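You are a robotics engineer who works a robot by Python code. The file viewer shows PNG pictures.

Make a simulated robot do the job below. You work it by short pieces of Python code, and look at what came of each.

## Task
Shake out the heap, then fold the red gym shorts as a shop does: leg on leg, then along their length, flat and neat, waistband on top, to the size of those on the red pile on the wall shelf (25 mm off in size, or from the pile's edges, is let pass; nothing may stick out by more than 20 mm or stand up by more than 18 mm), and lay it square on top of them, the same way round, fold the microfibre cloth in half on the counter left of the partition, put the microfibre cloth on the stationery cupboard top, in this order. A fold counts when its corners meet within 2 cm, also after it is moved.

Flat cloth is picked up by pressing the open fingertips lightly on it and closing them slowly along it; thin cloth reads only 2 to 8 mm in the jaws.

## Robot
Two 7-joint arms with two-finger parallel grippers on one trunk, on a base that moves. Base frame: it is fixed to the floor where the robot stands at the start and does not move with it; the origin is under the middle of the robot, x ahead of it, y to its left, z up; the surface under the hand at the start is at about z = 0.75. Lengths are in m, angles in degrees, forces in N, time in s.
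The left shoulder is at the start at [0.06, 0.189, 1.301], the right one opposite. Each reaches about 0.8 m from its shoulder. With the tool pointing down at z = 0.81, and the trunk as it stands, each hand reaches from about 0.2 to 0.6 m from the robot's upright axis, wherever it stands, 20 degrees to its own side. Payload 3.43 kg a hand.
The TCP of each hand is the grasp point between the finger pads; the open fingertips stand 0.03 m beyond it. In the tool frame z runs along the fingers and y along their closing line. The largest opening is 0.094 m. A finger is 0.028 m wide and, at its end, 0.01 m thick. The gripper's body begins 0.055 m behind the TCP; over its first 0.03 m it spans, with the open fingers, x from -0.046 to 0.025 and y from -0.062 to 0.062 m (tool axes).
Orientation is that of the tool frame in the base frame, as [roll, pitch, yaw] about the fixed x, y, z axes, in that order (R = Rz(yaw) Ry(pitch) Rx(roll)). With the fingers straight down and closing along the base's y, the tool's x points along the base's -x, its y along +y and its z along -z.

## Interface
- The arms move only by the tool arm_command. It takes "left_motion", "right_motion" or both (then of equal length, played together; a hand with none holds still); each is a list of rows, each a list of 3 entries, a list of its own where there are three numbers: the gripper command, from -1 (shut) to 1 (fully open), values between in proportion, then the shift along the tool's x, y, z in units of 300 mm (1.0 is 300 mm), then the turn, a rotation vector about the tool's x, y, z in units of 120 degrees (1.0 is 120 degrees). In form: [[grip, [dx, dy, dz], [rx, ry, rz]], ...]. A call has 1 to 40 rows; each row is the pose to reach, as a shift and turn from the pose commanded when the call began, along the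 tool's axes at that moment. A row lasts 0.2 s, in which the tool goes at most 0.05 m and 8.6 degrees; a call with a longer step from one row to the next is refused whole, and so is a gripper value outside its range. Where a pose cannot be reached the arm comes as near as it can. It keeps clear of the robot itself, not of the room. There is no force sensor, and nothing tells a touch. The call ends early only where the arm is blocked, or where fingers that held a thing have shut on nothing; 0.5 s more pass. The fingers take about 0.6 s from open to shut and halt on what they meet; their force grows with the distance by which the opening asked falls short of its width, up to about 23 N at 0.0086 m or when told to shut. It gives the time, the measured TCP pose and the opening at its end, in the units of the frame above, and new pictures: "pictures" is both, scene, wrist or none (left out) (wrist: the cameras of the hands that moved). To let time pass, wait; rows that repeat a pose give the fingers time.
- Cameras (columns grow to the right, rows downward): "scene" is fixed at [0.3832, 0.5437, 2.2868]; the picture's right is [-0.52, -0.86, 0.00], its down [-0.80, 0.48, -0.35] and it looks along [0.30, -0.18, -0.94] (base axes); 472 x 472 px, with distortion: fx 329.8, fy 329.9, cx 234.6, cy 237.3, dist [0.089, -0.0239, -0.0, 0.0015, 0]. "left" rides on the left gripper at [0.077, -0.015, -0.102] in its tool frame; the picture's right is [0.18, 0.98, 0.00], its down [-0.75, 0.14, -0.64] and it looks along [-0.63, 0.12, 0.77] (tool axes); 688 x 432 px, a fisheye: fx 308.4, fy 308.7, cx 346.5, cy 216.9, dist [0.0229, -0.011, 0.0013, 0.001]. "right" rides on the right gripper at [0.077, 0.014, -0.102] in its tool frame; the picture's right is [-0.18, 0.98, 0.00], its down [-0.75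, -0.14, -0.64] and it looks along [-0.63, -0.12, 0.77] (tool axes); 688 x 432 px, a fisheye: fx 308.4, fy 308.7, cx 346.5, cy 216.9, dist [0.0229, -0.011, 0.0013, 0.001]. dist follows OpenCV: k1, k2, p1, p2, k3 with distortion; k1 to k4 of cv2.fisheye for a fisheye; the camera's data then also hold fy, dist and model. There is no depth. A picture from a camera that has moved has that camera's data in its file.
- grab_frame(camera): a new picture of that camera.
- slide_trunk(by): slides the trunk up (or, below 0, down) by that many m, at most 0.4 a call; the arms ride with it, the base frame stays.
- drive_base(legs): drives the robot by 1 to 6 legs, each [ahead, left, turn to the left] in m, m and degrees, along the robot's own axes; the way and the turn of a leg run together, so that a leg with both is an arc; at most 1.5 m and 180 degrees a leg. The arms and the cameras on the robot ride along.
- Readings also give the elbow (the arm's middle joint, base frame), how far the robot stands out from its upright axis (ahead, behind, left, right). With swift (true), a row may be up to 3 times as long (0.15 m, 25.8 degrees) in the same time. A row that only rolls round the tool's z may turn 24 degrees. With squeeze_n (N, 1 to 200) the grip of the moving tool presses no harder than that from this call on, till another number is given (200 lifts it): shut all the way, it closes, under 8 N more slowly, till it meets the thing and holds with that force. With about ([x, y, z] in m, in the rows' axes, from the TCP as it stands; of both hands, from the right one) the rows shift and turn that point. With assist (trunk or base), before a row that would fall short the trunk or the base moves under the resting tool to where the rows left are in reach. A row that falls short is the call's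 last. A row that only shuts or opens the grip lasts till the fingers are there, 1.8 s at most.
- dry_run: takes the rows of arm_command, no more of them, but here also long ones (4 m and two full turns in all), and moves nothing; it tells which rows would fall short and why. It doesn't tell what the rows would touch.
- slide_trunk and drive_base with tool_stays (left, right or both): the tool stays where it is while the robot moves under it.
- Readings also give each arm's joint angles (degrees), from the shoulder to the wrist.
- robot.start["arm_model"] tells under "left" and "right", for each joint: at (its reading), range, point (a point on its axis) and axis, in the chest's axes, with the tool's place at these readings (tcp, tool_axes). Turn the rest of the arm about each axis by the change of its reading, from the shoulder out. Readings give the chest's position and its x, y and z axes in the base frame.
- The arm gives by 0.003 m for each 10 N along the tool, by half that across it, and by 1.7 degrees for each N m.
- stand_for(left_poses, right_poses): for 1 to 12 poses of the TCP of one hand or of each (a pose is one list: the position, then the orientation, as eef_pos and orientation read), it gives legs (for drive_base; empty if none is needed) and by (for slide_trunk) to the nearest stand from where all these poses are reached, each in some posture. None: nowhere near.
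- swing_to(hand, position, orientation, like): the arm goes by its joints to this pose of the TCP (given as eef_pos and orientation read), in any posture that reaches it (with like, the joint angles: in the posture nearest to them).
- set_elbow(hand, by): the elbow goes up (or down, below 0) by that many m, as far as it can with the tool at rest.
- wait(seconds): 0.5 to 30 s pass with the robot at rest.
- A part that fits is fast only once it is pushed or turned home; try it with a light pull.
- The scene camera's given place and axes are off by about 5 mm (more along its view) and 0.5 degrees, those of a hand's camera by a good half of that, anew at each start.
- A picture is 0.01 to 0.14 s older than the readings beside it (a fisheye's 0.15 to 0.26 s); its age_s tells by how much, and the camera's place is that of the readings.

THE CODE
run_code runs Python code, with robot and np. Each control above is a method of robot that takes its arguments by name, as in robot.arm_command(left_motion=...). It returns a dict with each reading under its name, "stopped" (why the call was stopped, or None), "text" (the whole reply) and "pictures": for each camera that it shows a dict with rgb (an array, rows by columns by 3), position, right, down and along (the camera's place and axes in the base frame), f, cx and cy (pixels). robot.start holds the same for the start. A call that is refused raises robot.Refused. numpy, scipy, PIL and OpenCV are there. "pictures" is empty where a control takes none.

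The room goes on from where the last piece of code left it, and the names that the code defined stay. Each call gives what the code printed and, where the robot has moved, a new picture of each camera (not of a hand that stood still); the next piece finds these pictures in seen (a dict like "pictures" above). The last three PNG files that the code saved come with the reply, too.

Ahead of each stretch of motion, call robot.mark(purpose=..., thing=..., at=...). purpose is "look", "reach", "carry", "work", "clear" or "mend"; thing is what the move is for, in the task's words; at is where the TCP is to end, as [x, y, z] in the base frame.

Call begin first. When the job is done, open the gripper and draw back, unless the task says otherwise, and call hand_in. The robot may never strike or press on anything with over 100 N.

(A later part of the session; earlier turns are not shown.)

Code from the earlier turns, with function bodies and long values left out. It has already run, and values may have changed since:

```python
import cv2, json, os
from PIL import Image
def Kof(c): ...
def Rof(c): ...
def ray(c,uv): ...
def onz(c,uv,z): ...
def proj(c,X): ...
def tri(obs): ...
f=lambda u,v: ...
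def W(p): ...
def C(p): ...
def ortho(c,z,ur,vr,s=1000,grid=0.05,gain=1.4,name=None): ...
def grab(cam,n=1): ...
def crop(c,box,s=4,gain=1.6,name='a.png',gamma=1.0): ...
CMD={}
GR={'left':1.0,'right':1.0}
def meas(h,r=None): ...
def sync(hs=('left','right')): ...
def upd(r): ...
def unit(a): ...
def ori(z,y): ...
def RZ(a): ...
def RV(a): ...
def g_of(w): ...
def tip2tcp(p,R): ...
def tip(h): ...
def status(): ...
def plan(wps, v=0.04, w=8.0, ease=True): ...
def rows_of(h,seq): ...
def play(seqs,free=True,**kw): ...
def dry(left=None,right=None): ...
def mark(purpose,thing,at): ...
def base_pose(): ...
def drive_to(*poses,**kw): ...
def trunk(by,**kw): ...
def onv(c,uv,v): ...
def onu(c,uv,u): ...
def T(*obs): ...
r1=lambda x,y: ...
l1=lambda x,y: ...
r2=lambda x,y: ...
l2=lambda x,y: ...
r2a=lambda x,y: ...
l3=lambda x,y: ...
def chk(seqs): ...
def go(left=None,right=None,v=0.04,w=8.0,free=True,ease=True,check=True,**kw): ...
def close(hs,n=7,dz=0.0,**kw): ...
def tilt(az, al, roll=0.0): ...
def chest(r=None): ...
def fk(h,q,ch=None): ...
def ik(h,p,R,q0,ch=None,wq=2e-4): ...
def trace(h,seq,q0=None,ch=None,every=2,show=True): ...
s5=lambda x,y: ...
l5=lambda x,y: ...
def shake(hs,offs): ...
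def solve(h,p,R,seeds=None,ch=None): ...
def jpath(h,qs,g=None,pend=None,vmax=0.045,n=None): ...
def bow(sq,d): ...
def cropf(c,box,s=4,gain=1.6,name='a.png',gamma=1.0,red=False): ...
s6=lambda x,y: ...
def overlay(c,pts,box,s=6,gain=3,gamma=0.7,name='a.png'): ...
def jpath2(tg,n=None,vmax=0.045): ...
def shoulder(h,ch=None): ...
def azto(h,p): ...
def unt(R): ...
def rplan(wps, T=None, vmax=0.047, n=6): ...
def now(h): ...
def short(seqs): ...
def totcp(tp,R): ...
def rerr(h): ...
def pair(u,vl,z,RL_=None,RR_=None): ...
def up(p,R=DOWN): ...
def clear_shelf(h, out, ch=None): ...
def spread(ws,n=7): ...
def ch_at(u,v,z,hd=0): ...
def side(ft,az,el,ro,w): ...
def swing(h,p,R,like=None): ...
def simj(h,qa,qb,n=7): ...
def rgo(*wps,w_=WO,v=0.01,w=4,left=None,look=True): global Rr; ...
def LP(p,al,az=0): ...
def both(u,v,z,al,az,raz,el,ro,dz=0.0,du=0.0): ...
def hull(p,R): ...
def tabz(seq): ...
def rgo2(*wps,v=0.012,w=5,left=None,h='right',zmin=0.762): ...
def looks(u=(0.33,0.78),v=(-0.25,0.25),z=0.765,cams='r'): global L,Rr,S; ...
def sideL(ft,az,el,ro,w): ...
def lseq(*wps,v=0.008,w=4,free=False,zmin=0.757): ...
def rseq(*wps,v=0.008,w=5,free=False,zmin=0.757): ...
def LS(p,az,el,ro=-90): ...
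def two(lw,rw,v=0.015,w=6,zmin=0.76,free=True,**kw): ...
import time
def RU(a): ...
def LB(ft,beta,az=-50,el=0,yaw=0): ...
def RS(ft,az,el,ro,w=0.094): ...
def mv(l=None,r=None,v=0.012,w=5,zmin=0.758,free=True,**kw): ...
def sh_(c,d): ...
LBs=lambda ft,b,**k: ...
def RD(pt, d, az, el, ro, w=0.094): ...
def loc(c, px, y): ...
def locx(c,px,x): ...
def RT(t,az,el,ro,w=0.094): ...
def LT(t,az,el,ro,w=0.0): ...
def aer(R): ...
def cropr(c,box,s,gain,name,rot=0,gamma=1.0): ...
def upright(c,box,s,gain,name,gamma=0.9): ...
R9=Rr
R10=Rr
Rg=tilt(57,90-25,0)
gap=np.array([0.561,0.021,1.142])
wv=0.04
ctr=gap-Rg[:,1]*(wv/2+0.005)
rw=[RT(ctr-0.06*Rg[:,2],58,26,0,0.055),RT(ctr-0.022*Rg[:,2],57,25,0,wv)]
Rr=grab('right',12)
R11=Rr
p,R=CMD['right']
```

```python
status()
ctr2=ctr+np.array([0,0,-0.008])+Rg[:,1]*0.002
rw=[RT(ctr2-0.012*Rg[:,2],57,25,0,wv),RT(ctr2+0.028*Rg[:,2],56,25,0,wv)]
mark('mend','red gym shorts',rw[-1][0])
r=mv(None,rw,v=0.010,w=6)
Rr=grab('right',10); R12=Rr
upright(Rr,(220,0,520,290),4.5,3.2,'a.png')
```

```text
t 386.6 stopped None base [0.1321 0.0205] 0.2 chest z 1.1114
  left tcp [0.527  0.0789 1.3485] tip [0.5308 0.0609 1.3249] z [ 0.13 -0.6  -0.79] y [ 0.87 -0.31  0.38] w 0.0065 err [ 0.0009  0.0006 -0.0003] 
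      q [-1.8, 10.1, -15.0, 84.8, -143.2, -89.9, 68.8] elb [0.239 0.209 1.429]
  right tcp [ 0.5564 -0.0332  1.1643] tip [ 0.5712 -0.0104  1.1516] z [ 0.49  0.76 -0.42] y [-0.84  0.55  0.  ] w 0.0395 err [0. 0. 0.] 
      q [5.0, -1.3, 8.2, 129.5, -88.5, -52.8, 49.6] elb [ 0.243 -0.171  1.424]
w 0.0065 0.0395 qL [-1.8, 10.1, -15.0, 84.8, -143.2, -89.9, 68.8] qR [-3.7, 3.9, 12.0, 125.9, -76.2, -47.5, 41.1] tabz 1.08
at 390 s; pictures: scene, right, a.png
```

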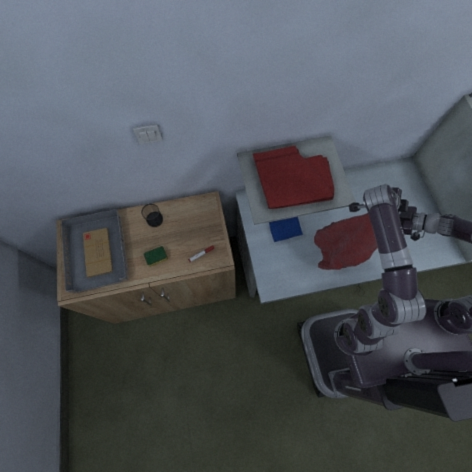

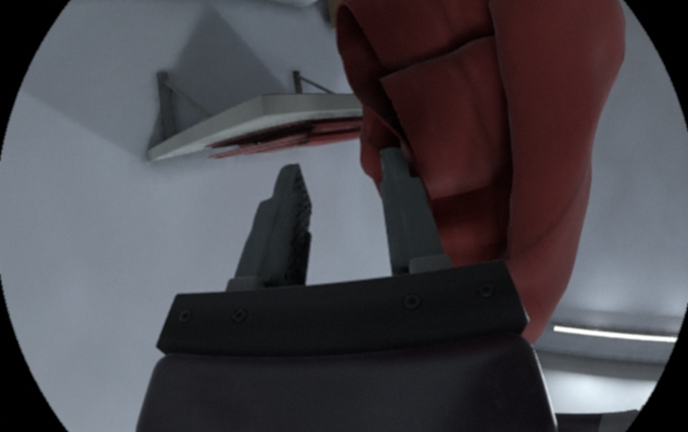

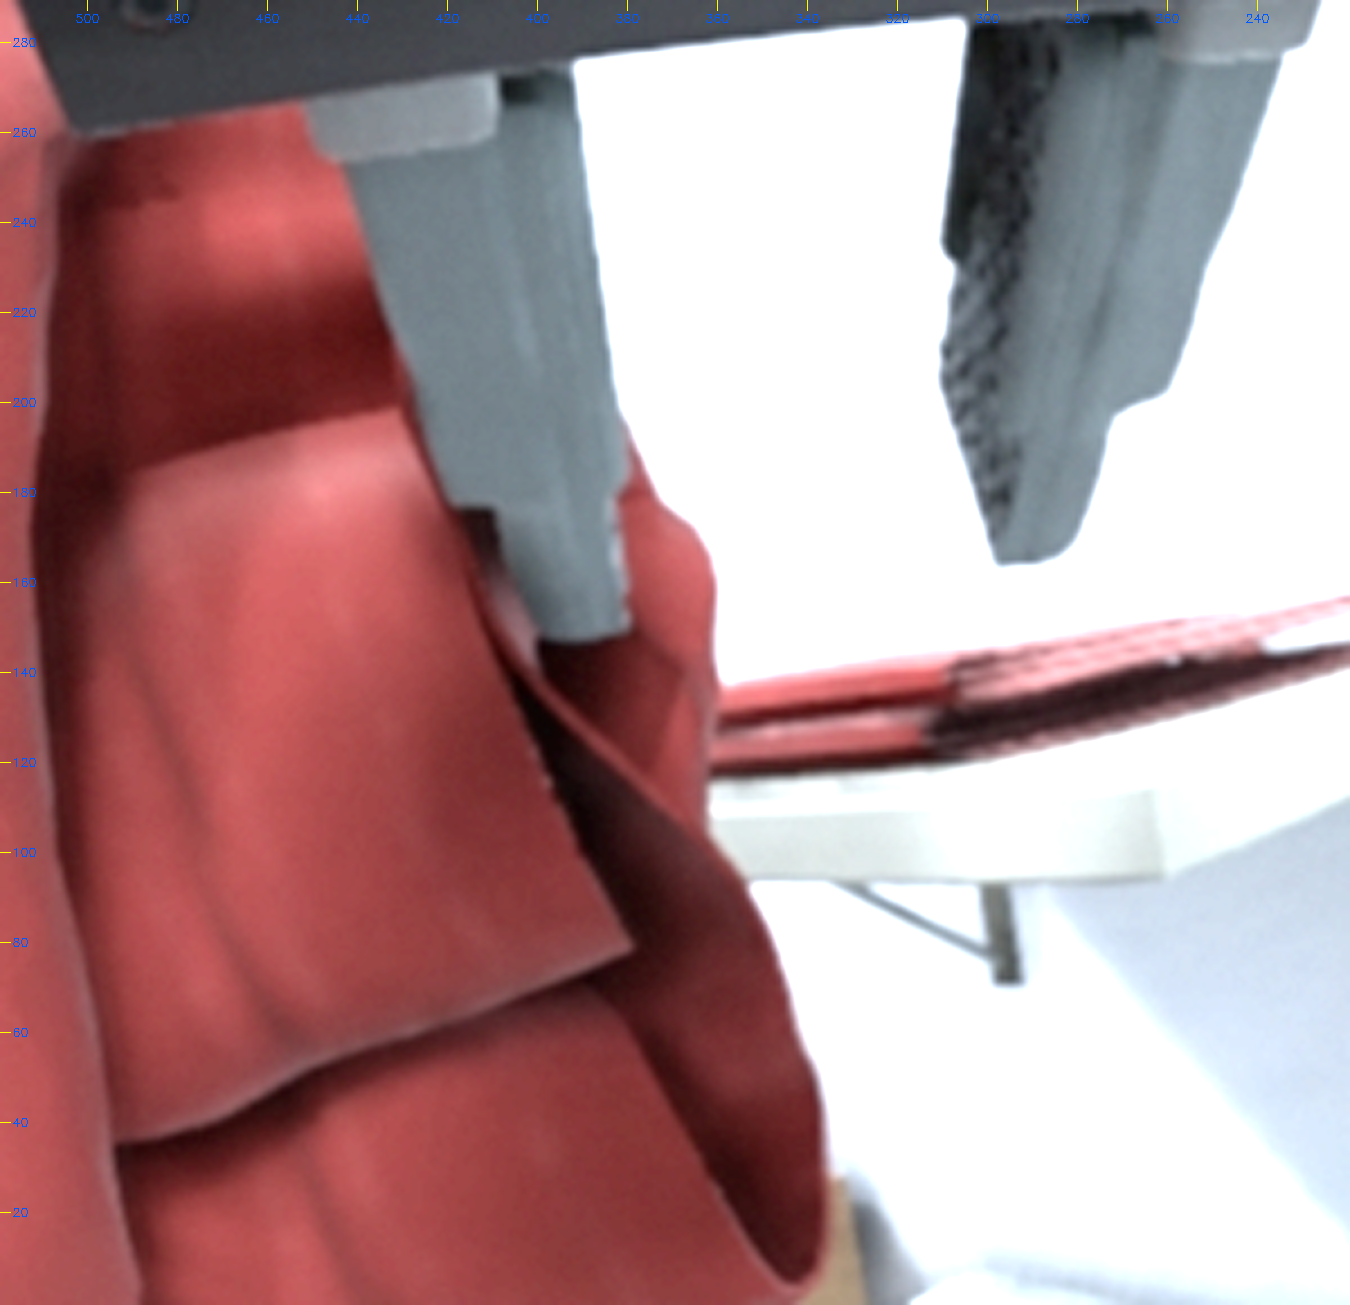

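```python
Rg=tilt(45,90-20,0); wv=0.06; gap=np.array([0.560,0.021,1.128])
ctr=gap-Rg[:,1]*(wv/2+0.005)
rw=[RT(ctr2-0.025*tilt(57,65,0)[:,2],56,25,0,0.04),RT(ctr-0.03*Rg[:,2],45,20,0,wv)]
mark('mend','red gym shorts',rw[-1][0])
r=mv(None,rw,v=0.015,w=6)
Rr=grab('right',4); Rr=grab('right',10); R13=Rr
p,R=CMD['right']
def fingerbox(c,h,w,d,sgn):
    p,R=CMD[h]; return proj(c,W(np.array([p+R@[x,sgn*(w/2+t),0.03+d] for x,t in ((-0.014,0),(0.014,0),(0.014,0.01),(-0.014,0.01))])))
def withbox(c,boxes):
    c=dict(c); im=c['rgb'].copy()
    for b in boxes: cv2.polylines(im,[np.round(b*8).astype(np.int32)],True,(0,80,0),1,cv2.LINE_AA,3)
    c['rgb']=im; return c
upright(withbox(Rr,[fingerbox(Rr,'right',wv,0.03,1)]),(240,0,540,290),4.5,3.2,'a.png')
```

```text
w 0.0065 0.0597 qL [-1.8, 10.1, -15.0, 84.8, -143.2, -89.9, 68.8] qR [3.6, -8.3, 15.3, 138.3, -65.1, -50.4, 33.5] tabz 1.084
at 395 s; pictures: scene, right, a.png
```

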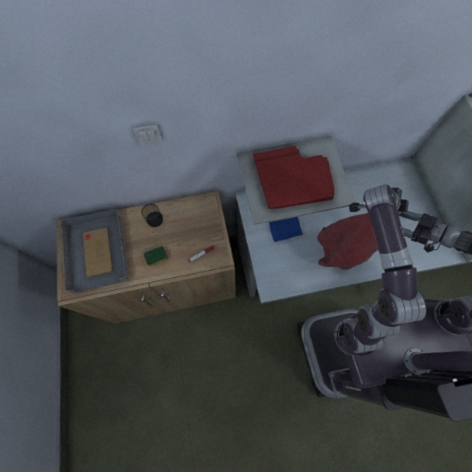

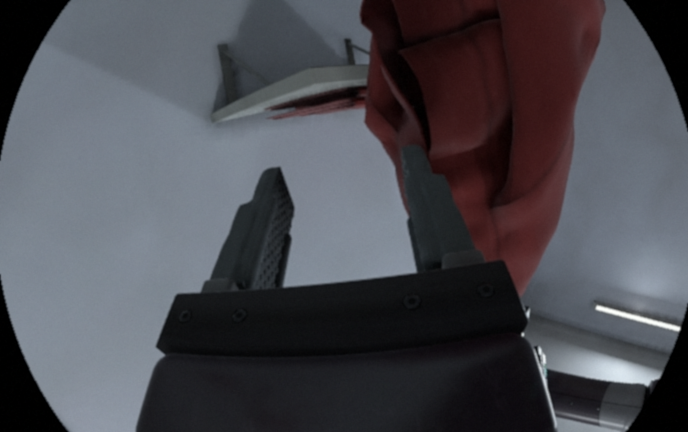

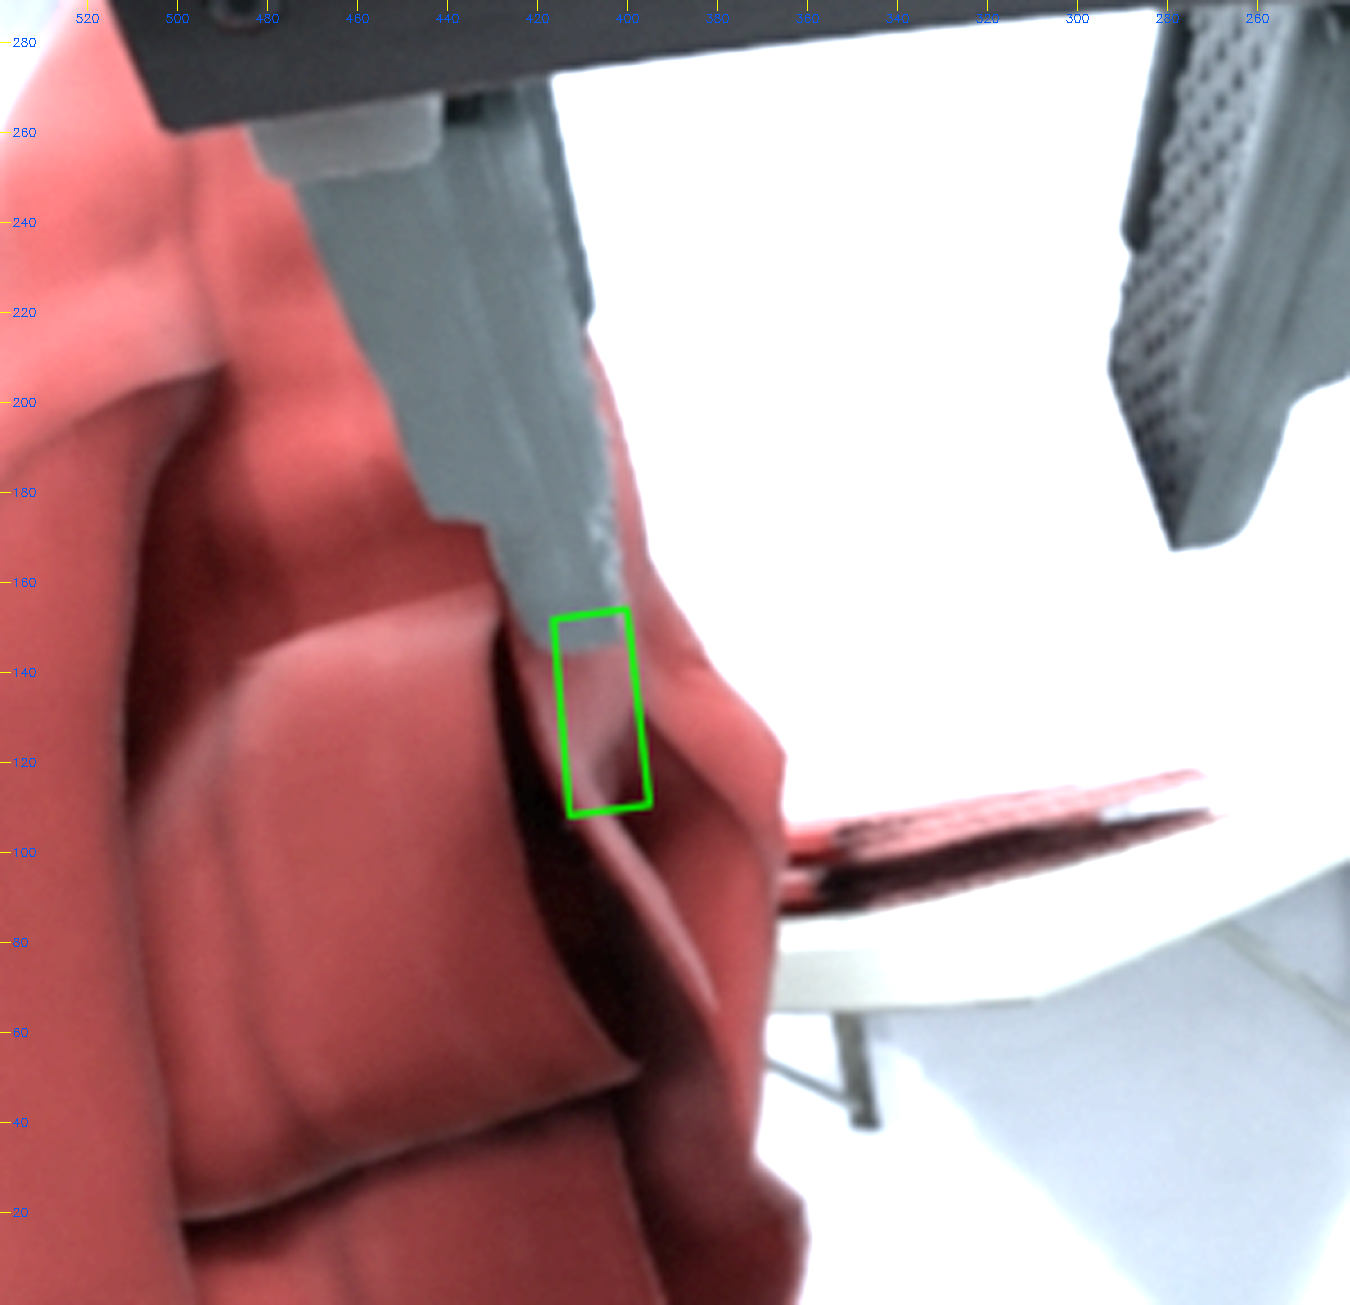

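```python
d=C(ray(R13,[(413,80)]))[0]; d/=np.linalg.norm(d); pc=C(R13['position'])
for t in (0.15,0.16,0.17,0.18): print(t,(pc+t*d).round(3))
gap=pc+0.165*d
Rg=tilt(45,90-15,-20); wv=0.06
ctr=gap-Rg[:,1]*(wv/2+0.005)
rw=[RT(ctr-0.022*Rg[:,2],45,15,-20,wv)]
mark('mend','red gym shorts',rw[-1][0])
r=mv(None,rw,v=0.012,w=6)
Rr=grab('right',4); Rr=grab('right',10); R14=Rr
upright(withbox(Rr,[fingerbox(Rr,'right',wv,0.022,1)]),(240,0,540,290),4.5,3.4,'a.png')
```

```text
0.15 [0.535 0.002 1.101]
0.16 [0.541 0.01  1.101]
0.17 [0.547 0.018 1.1  ]
0.18 [0.553 0.026 1.1  ]
w 0.0065 0.0597 qL [-1.8, 9.9, -14.9, 85.2, -143.2, -89.6, 68.5] qR [4.4, -6.9, 23.8, 139.5, -56.7, -60.4, 0.1] tabz 1.045
at 397 s; pictures: scene, right, a.png
```

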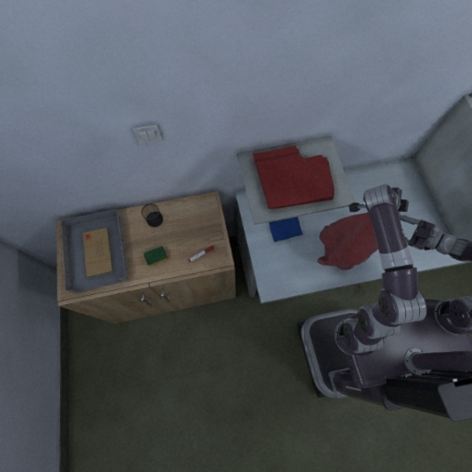

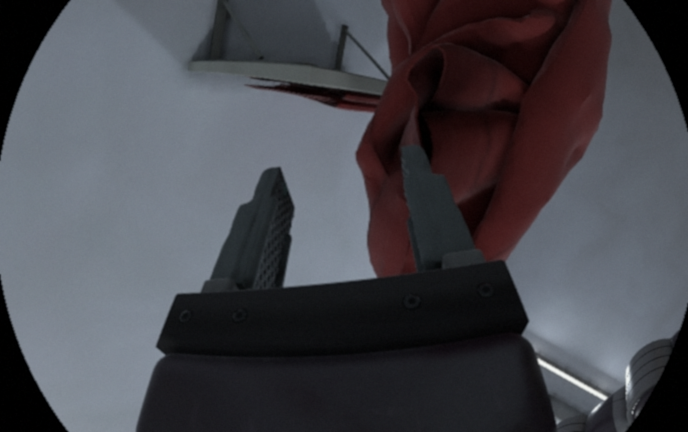

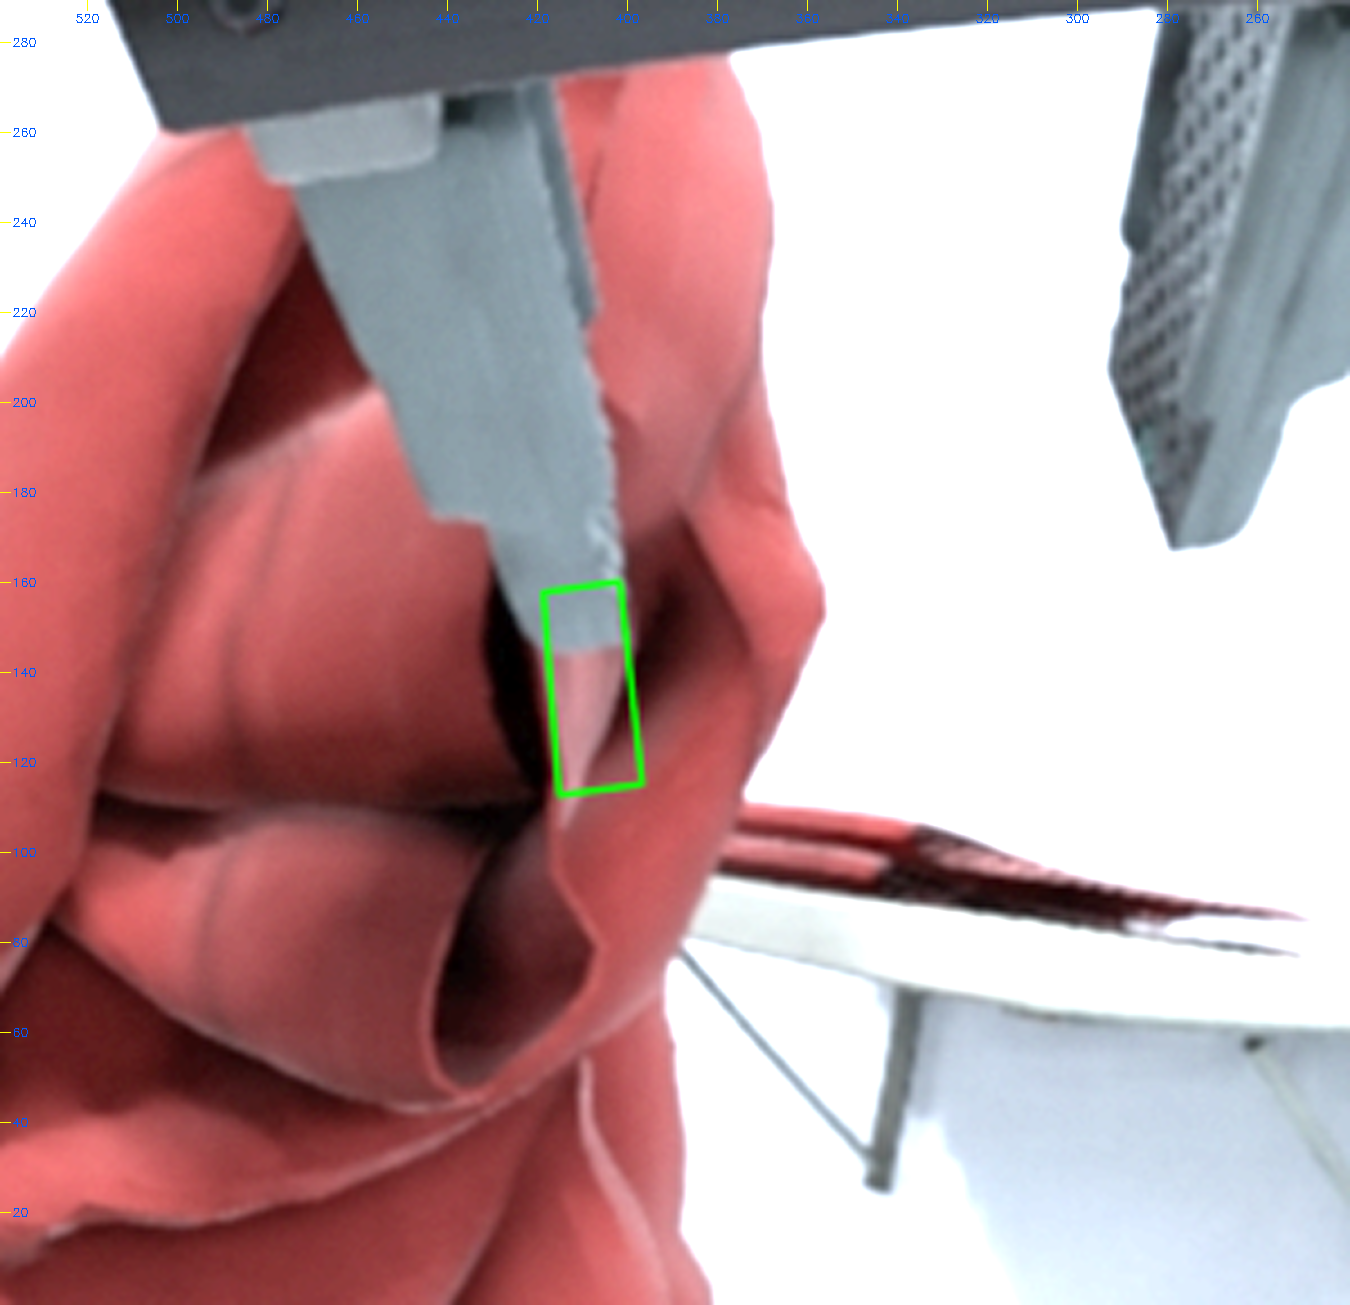

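```python
ims=[]
for i in range(4):
    c=grab('right',3); ims.append(c['rgb'][0:220,340:540][::-1,::-1]); 
    time.sleep(0.45)
Image.fromarray(np.clip(cv2.resize(np.hstack(ims),None,fx=2,fy=2,interpolation=cv2.INTER_CUBIC)*3.2,0,255).astype(np.uint8)).save('a.png')
for n,a,b in [('crease1',(398,52),(417,112)),('crease2',(361,18),(406,79)),('ridge tip',(365,122),(356,155)),('kink stitch',(396,131),(387,176)),('near kink',(429,158),(447,205))]:
    X,e=T((R13,a),(R14,b)); print(n,X.round(3),np.round(e,4))
```

```text
crease1 [0.537 0.001 1.086] [0.0025 0.0025]
crease2 [ 0.531 -0.025  1.072] [0.0032 0.0032]
ridge tip [0.573 0.005 1.118] [0.0016 0.0016]
kink stitch [0.548 0.003 1.124] [0.0027 0.0027]
near kink [ 0.497 -0.039  1.12 ] [0.0103 0.0103]
at 397 s; pictures: a.png
```

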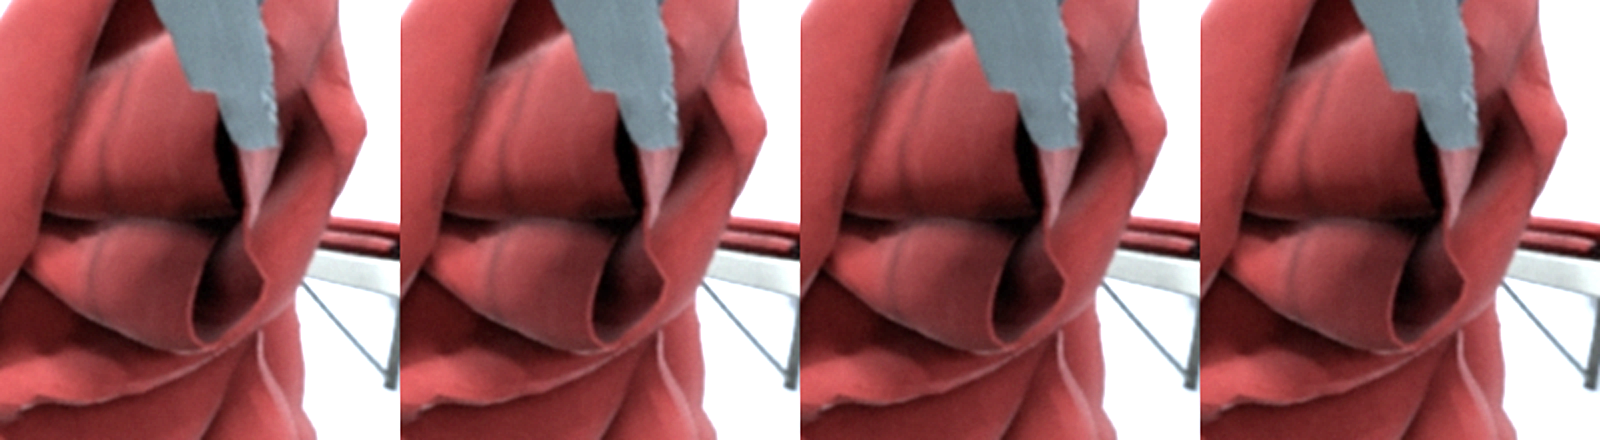

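```python
pc=C(R14['position']); print(np.linalg.norm(np.array([0.531,-0.025,1.072])-pc).round(3))
d=C(ray(R14,[(426,77)]))[0]; d/=np.linalg.norm(d); hol=pc+0.155*d; print(hol.round(3))
Rg=tilt(62,90-8,0); wv=0.05
ctr=hol-Rg[:,1]*(wv/2+0.005)
p,R=CMD['right']
rw=[(p-0.035*R[:,2],R,GR['right']),RT(ctr-0.03*Rg[:,2],62,8,0,wv)]
mark('mend','red gym shorts',rw[-1][0])
r=mv(None,rw,v=0.015,w=6)
Rr=grab('right',10); time.sleep(1.0); Rr=grab('right',10); R15=Rr
upright(withbox(Rr,[fingerbox(Rr,'right',wv,0.03,1)]),(240,0,540,290),4.5,3.4,'a.png')
```

```text
0.131
[0.534 0.001 1.066]
w 0.0065 0.0505 qL [-1.8, 10.2, -15.0, 84.2, -143.2, -90.2, 69.0] qR [18.2, 13.6, 27.3, 127.6, -81.7, -80.4, 11.7] tabz 0.987
at 402 s; pictures: scene, right, a.png
```

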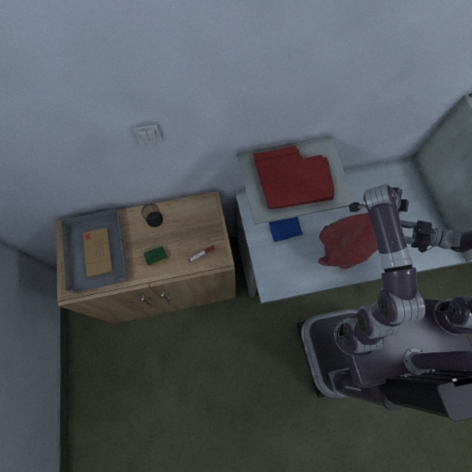

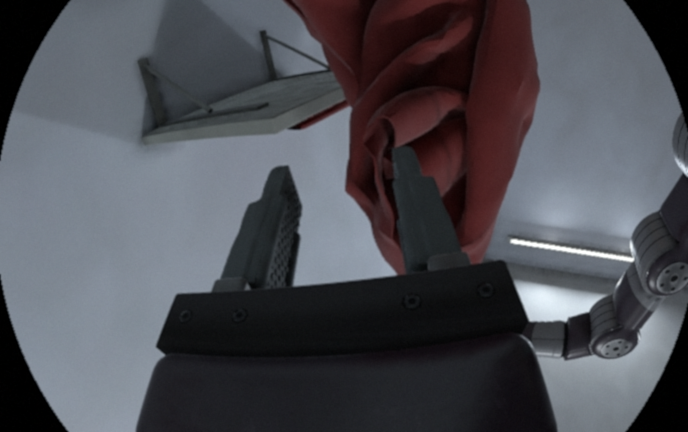

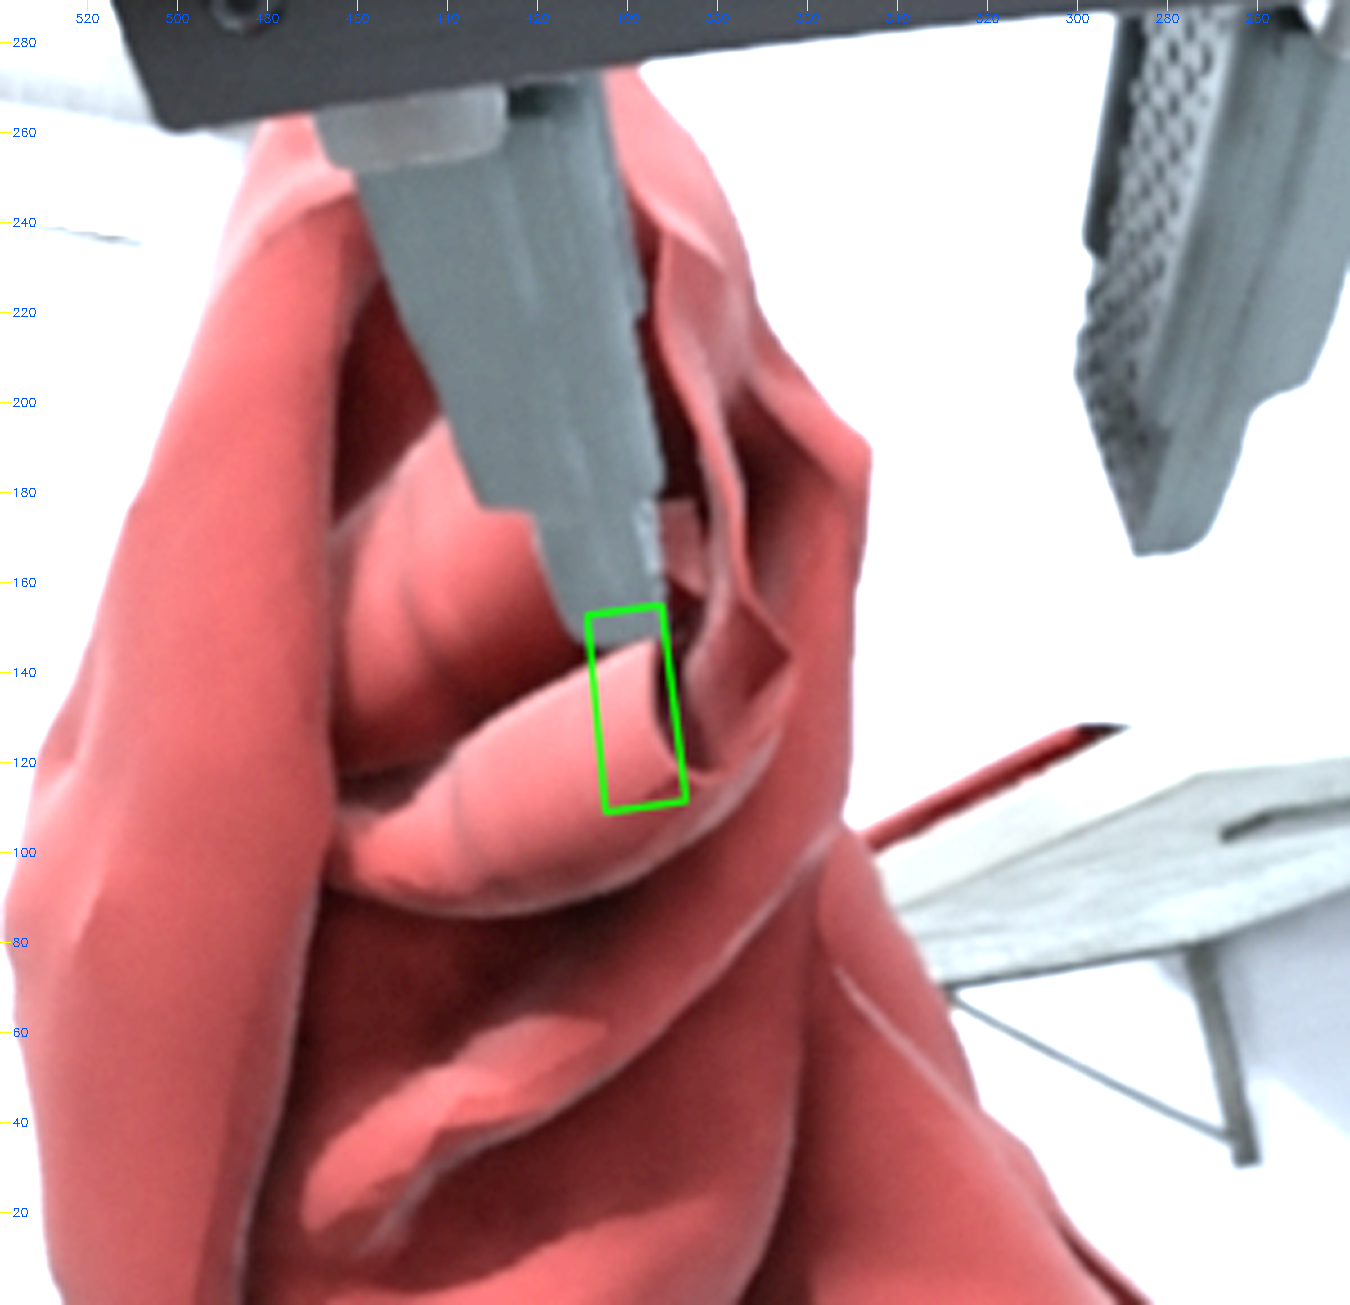

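```python
def curve3(c1,pts1,c2,pts2):
    # match polylines by least ray distance
    P2=np.vstack([np.linspace(a,b,25) for a,b in zip(pts2[:-1],pts2[1:])]); out=[]
    for a in pts1:
        best=min(((T((c1,a),(c2,tuple(b))),tuple(b)) for b in P2),key=lambda t:t[0][1][0]); out.append((a,best[0][0].round(3),np.round(best[1]),round(best[0][1][0],4)))
    return out
e10=[(384,240),(376,210),(365,180),(356,165),(356,148),(349,130),(341,112),(338,92),(334,84)]
e11=[(393,146),(384,132),(378,115),(372,100),(358,75),(347,52),(340,18),(332,9)]
e15=[(392,236),(393,213),(384,193),(378,175),(375,157),(363,143)]
for o in curve3(R11,e11,R10,e10): print(o)
print(T((R11,(332,9)),(R15,(363,143))),T((R10,(334,84)),(R15,(363,143))))
print('near loop'); 
for o in curve3(R11,[(403,146),(402,120),(398,95),(388,68),(368,42)],R10,[(378,180),(375,170),(377,155),(374,135),(368,118),(356,106)]): print(o)
print('inner fold top',T((R11,(389,107)),(R10,(364,146))),T((R11,(389,107)),(R15,(386,178))))
```

```text
((393, 146), array([ 0.482, -0.118,  1.138]), array([362., 175.]), 0.0)
((384, 132), array([ 0.482, -0.119,  1.137]), array([361., 174.]), 0.0)
((378, 115), array([ 0.48 , -0.122,  1.137]), array([361., 173.]), 0.0)
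((372, 100), array([ 0.479, -0.124,  1.137]), array([361., 173.]), 0.0)
((358, 75), array([ 0.479, -0.125,  1.136]), array([360., 172.]), 0.0)
((347, 52), array([ 0.452, -0.164,  1.149]), array([384., 240.]), 0.0)
((340, 18), array([ 0.478, -0.127,  1.136]), array([360., 172.]), 0.0)
((332, 9), array([ 0.477, -0.127,  1.136]), array([360., 172.]), 0.0)
(array([ 0.5582, -0.0082,  1.0718]), [0.0049, 0.0049]) (array([ 0.5546, -0.0107,  1.0701]), [0.003, 0.003])
near loop
((403, 146), array([0.689, 0.277, 1.161]), array([375., 168.]), 0.0001)
((402, 120), array([0.818, 0.541, 1.114]), array([375., 144.]), 0.0)
((398, 95), array([0.683, 0.276, 1.086]), array([371., 126.]), 0.0)
((388, 68), array([0.602, 0.107, 1.083]), array([363., 113.]), 0.0001)
((368, 42), array([0.555, 0.008, 1.089]), array([356., 106.]), 0.0022)
inner fold top (array([0.5582, 0.0197, 1.1242]), [0.0003, 0.0003]) (array([0.5703, 0.0454, 1.1217]), [0.0023, 0.0023])
at 402 s; pictures: none, as the robot has not moved
```

```python
Rg=tilt(60,90-15,-8); wv=0.05; gap=np.array([0.558,0.011,1.116])
ctr=gap-Rg[:,1]*(wv/2+0.005)
p,R=CMD['right']
rw=[RT(ctr-0.04*Rg[:,2]+[0,0,-0.03],61,11,-4,wv),RT(ctr-0.028*Rg[:,2],60,15,-8,wv)]
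mark('mend','red gym shorts',rw[-1][0])
r=mv(None,rw,v=0.015,w=6)
Rr=grab('right',3); time.sleep(1.0); Rr=grab('right',10); R16=Rr
upright(withbox(Rr,[fingerbox(Rr,'right',wv,0.028,1)]),(240,0,540,290),4.5,3.4,'a.png')
```

```text
w 0.0065 0.0505 qL [-1.8, 10.2, -15.1, 84.0, -143.2, -90.4, 69.2] qR [12.1, 3.5, 18.2, 127.4, -82.2, -68.1, 23.7] tabz 0.993
at 403 s; pictures: scene, right, a.png
```

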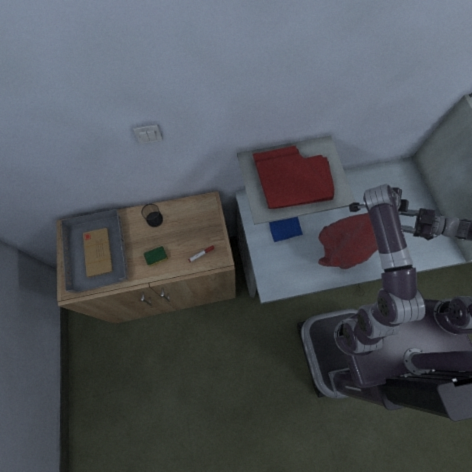

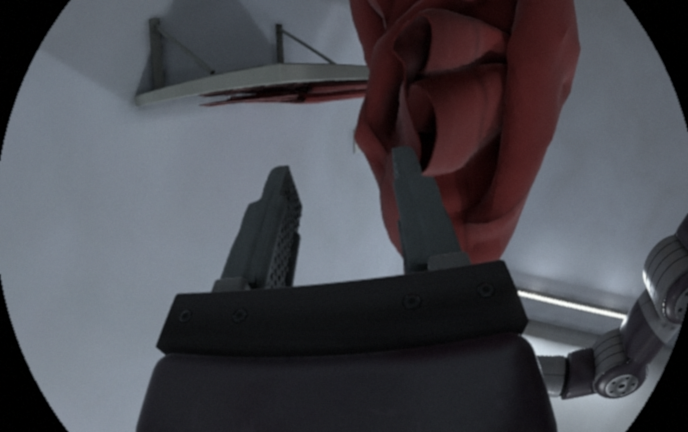

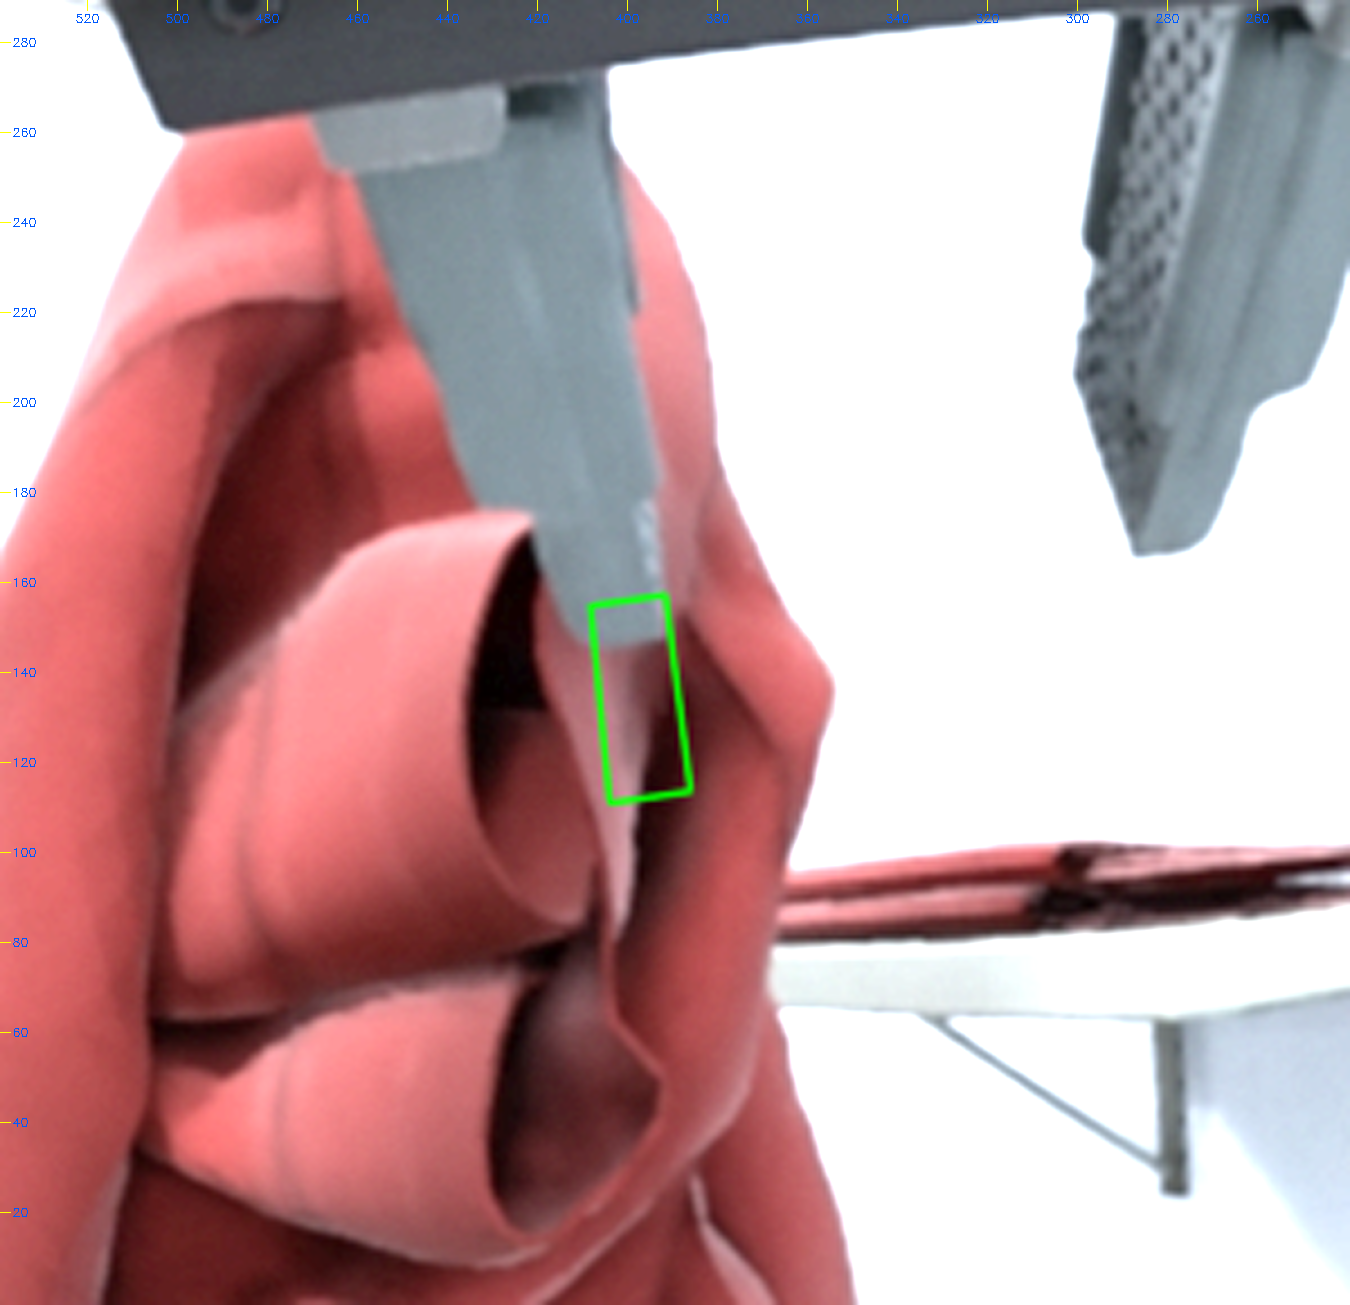

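```python
ims=[]
for i in range(10):
    r=upd(robot.wait(seconds=0.8)); c=grab('right',1); ims.append(c['rgb'][0:220,330:530][::-1,::-1]); print(r['time'] if 'time' in r else [k for k in r if 't' in k][:3],end=' ')
M=np.vstack([np.hstack(ims[:5]),np.hstack(ims[5:])])
Image.fromarray(np.clip(cv2.resize(M,None,fx=1.6,fy=1.6,interpolation=cv2.INTER_CUBIC)*3.2,0,255).astype(np.uint8)).save('a.png')
```

```text
['stopped', 'text', 'time_s'] ['stopped', 'text', 'time_s'] ['stopped', 'text', 'time_s'] ['stopped', 'text', 'time_s'] ['stopped', 'text', 'time_s'] ['stopped', 'text', 'time_s'] ['stopped', 'text', 'time_s'] ['stopped', 'text', 'time_s'] ['stopped', 'text', 'time_s'] ['stopped', 'text', 'time_s']
at 411 s; pictures: scene, a.png
```

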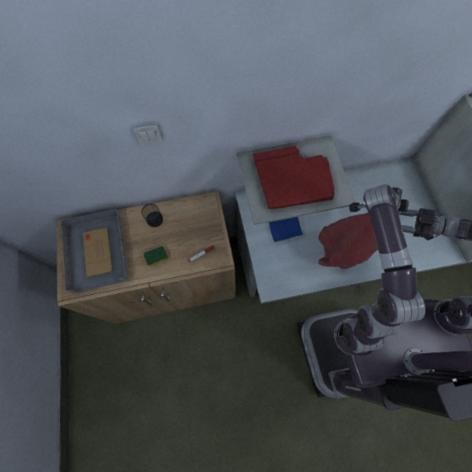

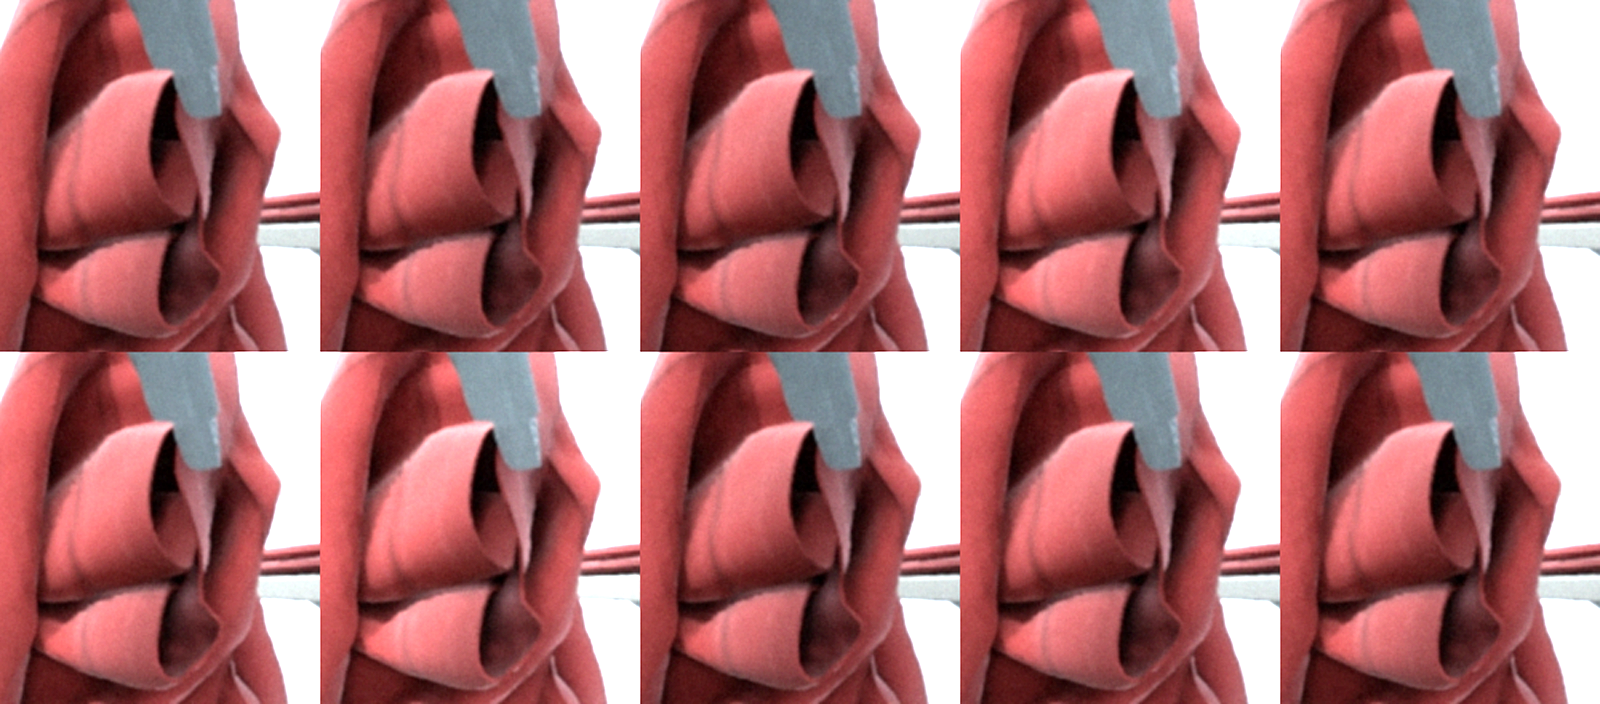

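```python
F={'crease2':{13:(361,18),14:(406,79),15:(363,143),16:(392,48),10:(334,84),11:(332,9)},
   'ridge':{13:(365,122),14:(356,155),15:(346,190),16:(354,137),11:(341,105),10:(334,140)},
   'kinkst':{13:(396,131),14:(387,176),15:(373,207),16:(386,153),11:(367,119),10:(352,155)},
   'bottom':{14:(436,45),15:(384,116),16:(423,14),10:(349,62)}}
RR={10:R10,11:R11,13:R13,14:R14,15:R15,16:R16}
import itertools
for n,d in F.items():
    print(n)
    for a,b in [(10,11),(13,14),(14,16),(13,16),(15,16),(10,15),(10,16)]:
        if a in d and b in d:
            X,e=T((RR[a],d[a]),(RR[b],d[b])); print('  ',a,b,X.round(3),round(e[0],4))
p,R=CMD['right']; print('inner fingertip',(p+R@[0,0.03,0.03]).round(3))
L=grab('left',8); cropf(L,(200,0,500,260),s=4,gain=2.2,name='a.png')
S=grab('scene',16); cropf(S,(300,180,440,290),s=8,gain=2,name='b.png')
```

```text
crease2
   10 11 [ 0.566 -0.002  1.068] 0.002
   13 14 [ 0.531 -0.025  1.072] 0.0032
   14 16 [0.575 0.047 1.065] 0.0015
   13 16 [ 0.552 -0.008  1.068] 0.0015
   15 16 [ 0.552 -0.01   1.069] 0.0001
   10 15 [ 0.555 -0.011  1.07 ] 0.003
   10 16 [ 0.546 -0.027  1.073] 0.002
ridge
   10 11 [0.604 0.038 1.113] 0.0016
   13 14 [0.573 0.005 1.118] 0.0016
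   14 16 [0.609 0.051 1.129] 0.0013
   13 16 [0.592 0.021 1.121] 0.0006
   15 16 [0.593 0.022 1.122] 0.0
   10 15 [0.583 0.01  1.114] 0.0008
   10 16 [ 0.577 -0.001  1.116] 0.0023
kinkst
   10 11 [ 0.549 -0.017  1.13 ] 0.0004
   13 14 [0.548 0.003 1.124] 0.0027
   14 16 [0.597 0.084 1.147] 0.0006
   13 16 [0.57  0.024 1.129] 0.0015
   15 16 [0.565 0.012 1.128] 0.0003
   10 15 [0.568 0.015 1.13 ] 0.001
   10 16 [0.569 0.017 1.13 ] 0.0013
bottom
   14 16 [0.549 0.033 1.044] 0.0005
   15 16 [ 0.536 -0.01   1.054] 0.0001
   10 15 [ 0.54  -0.008  1.055] 0.0025
   10 16 [ 0.533 -0.023  1.058] 0.002
inner fingertip [ 0.545 -0.012  1.123]
at 411 s; pictures: a.png, b.png
```

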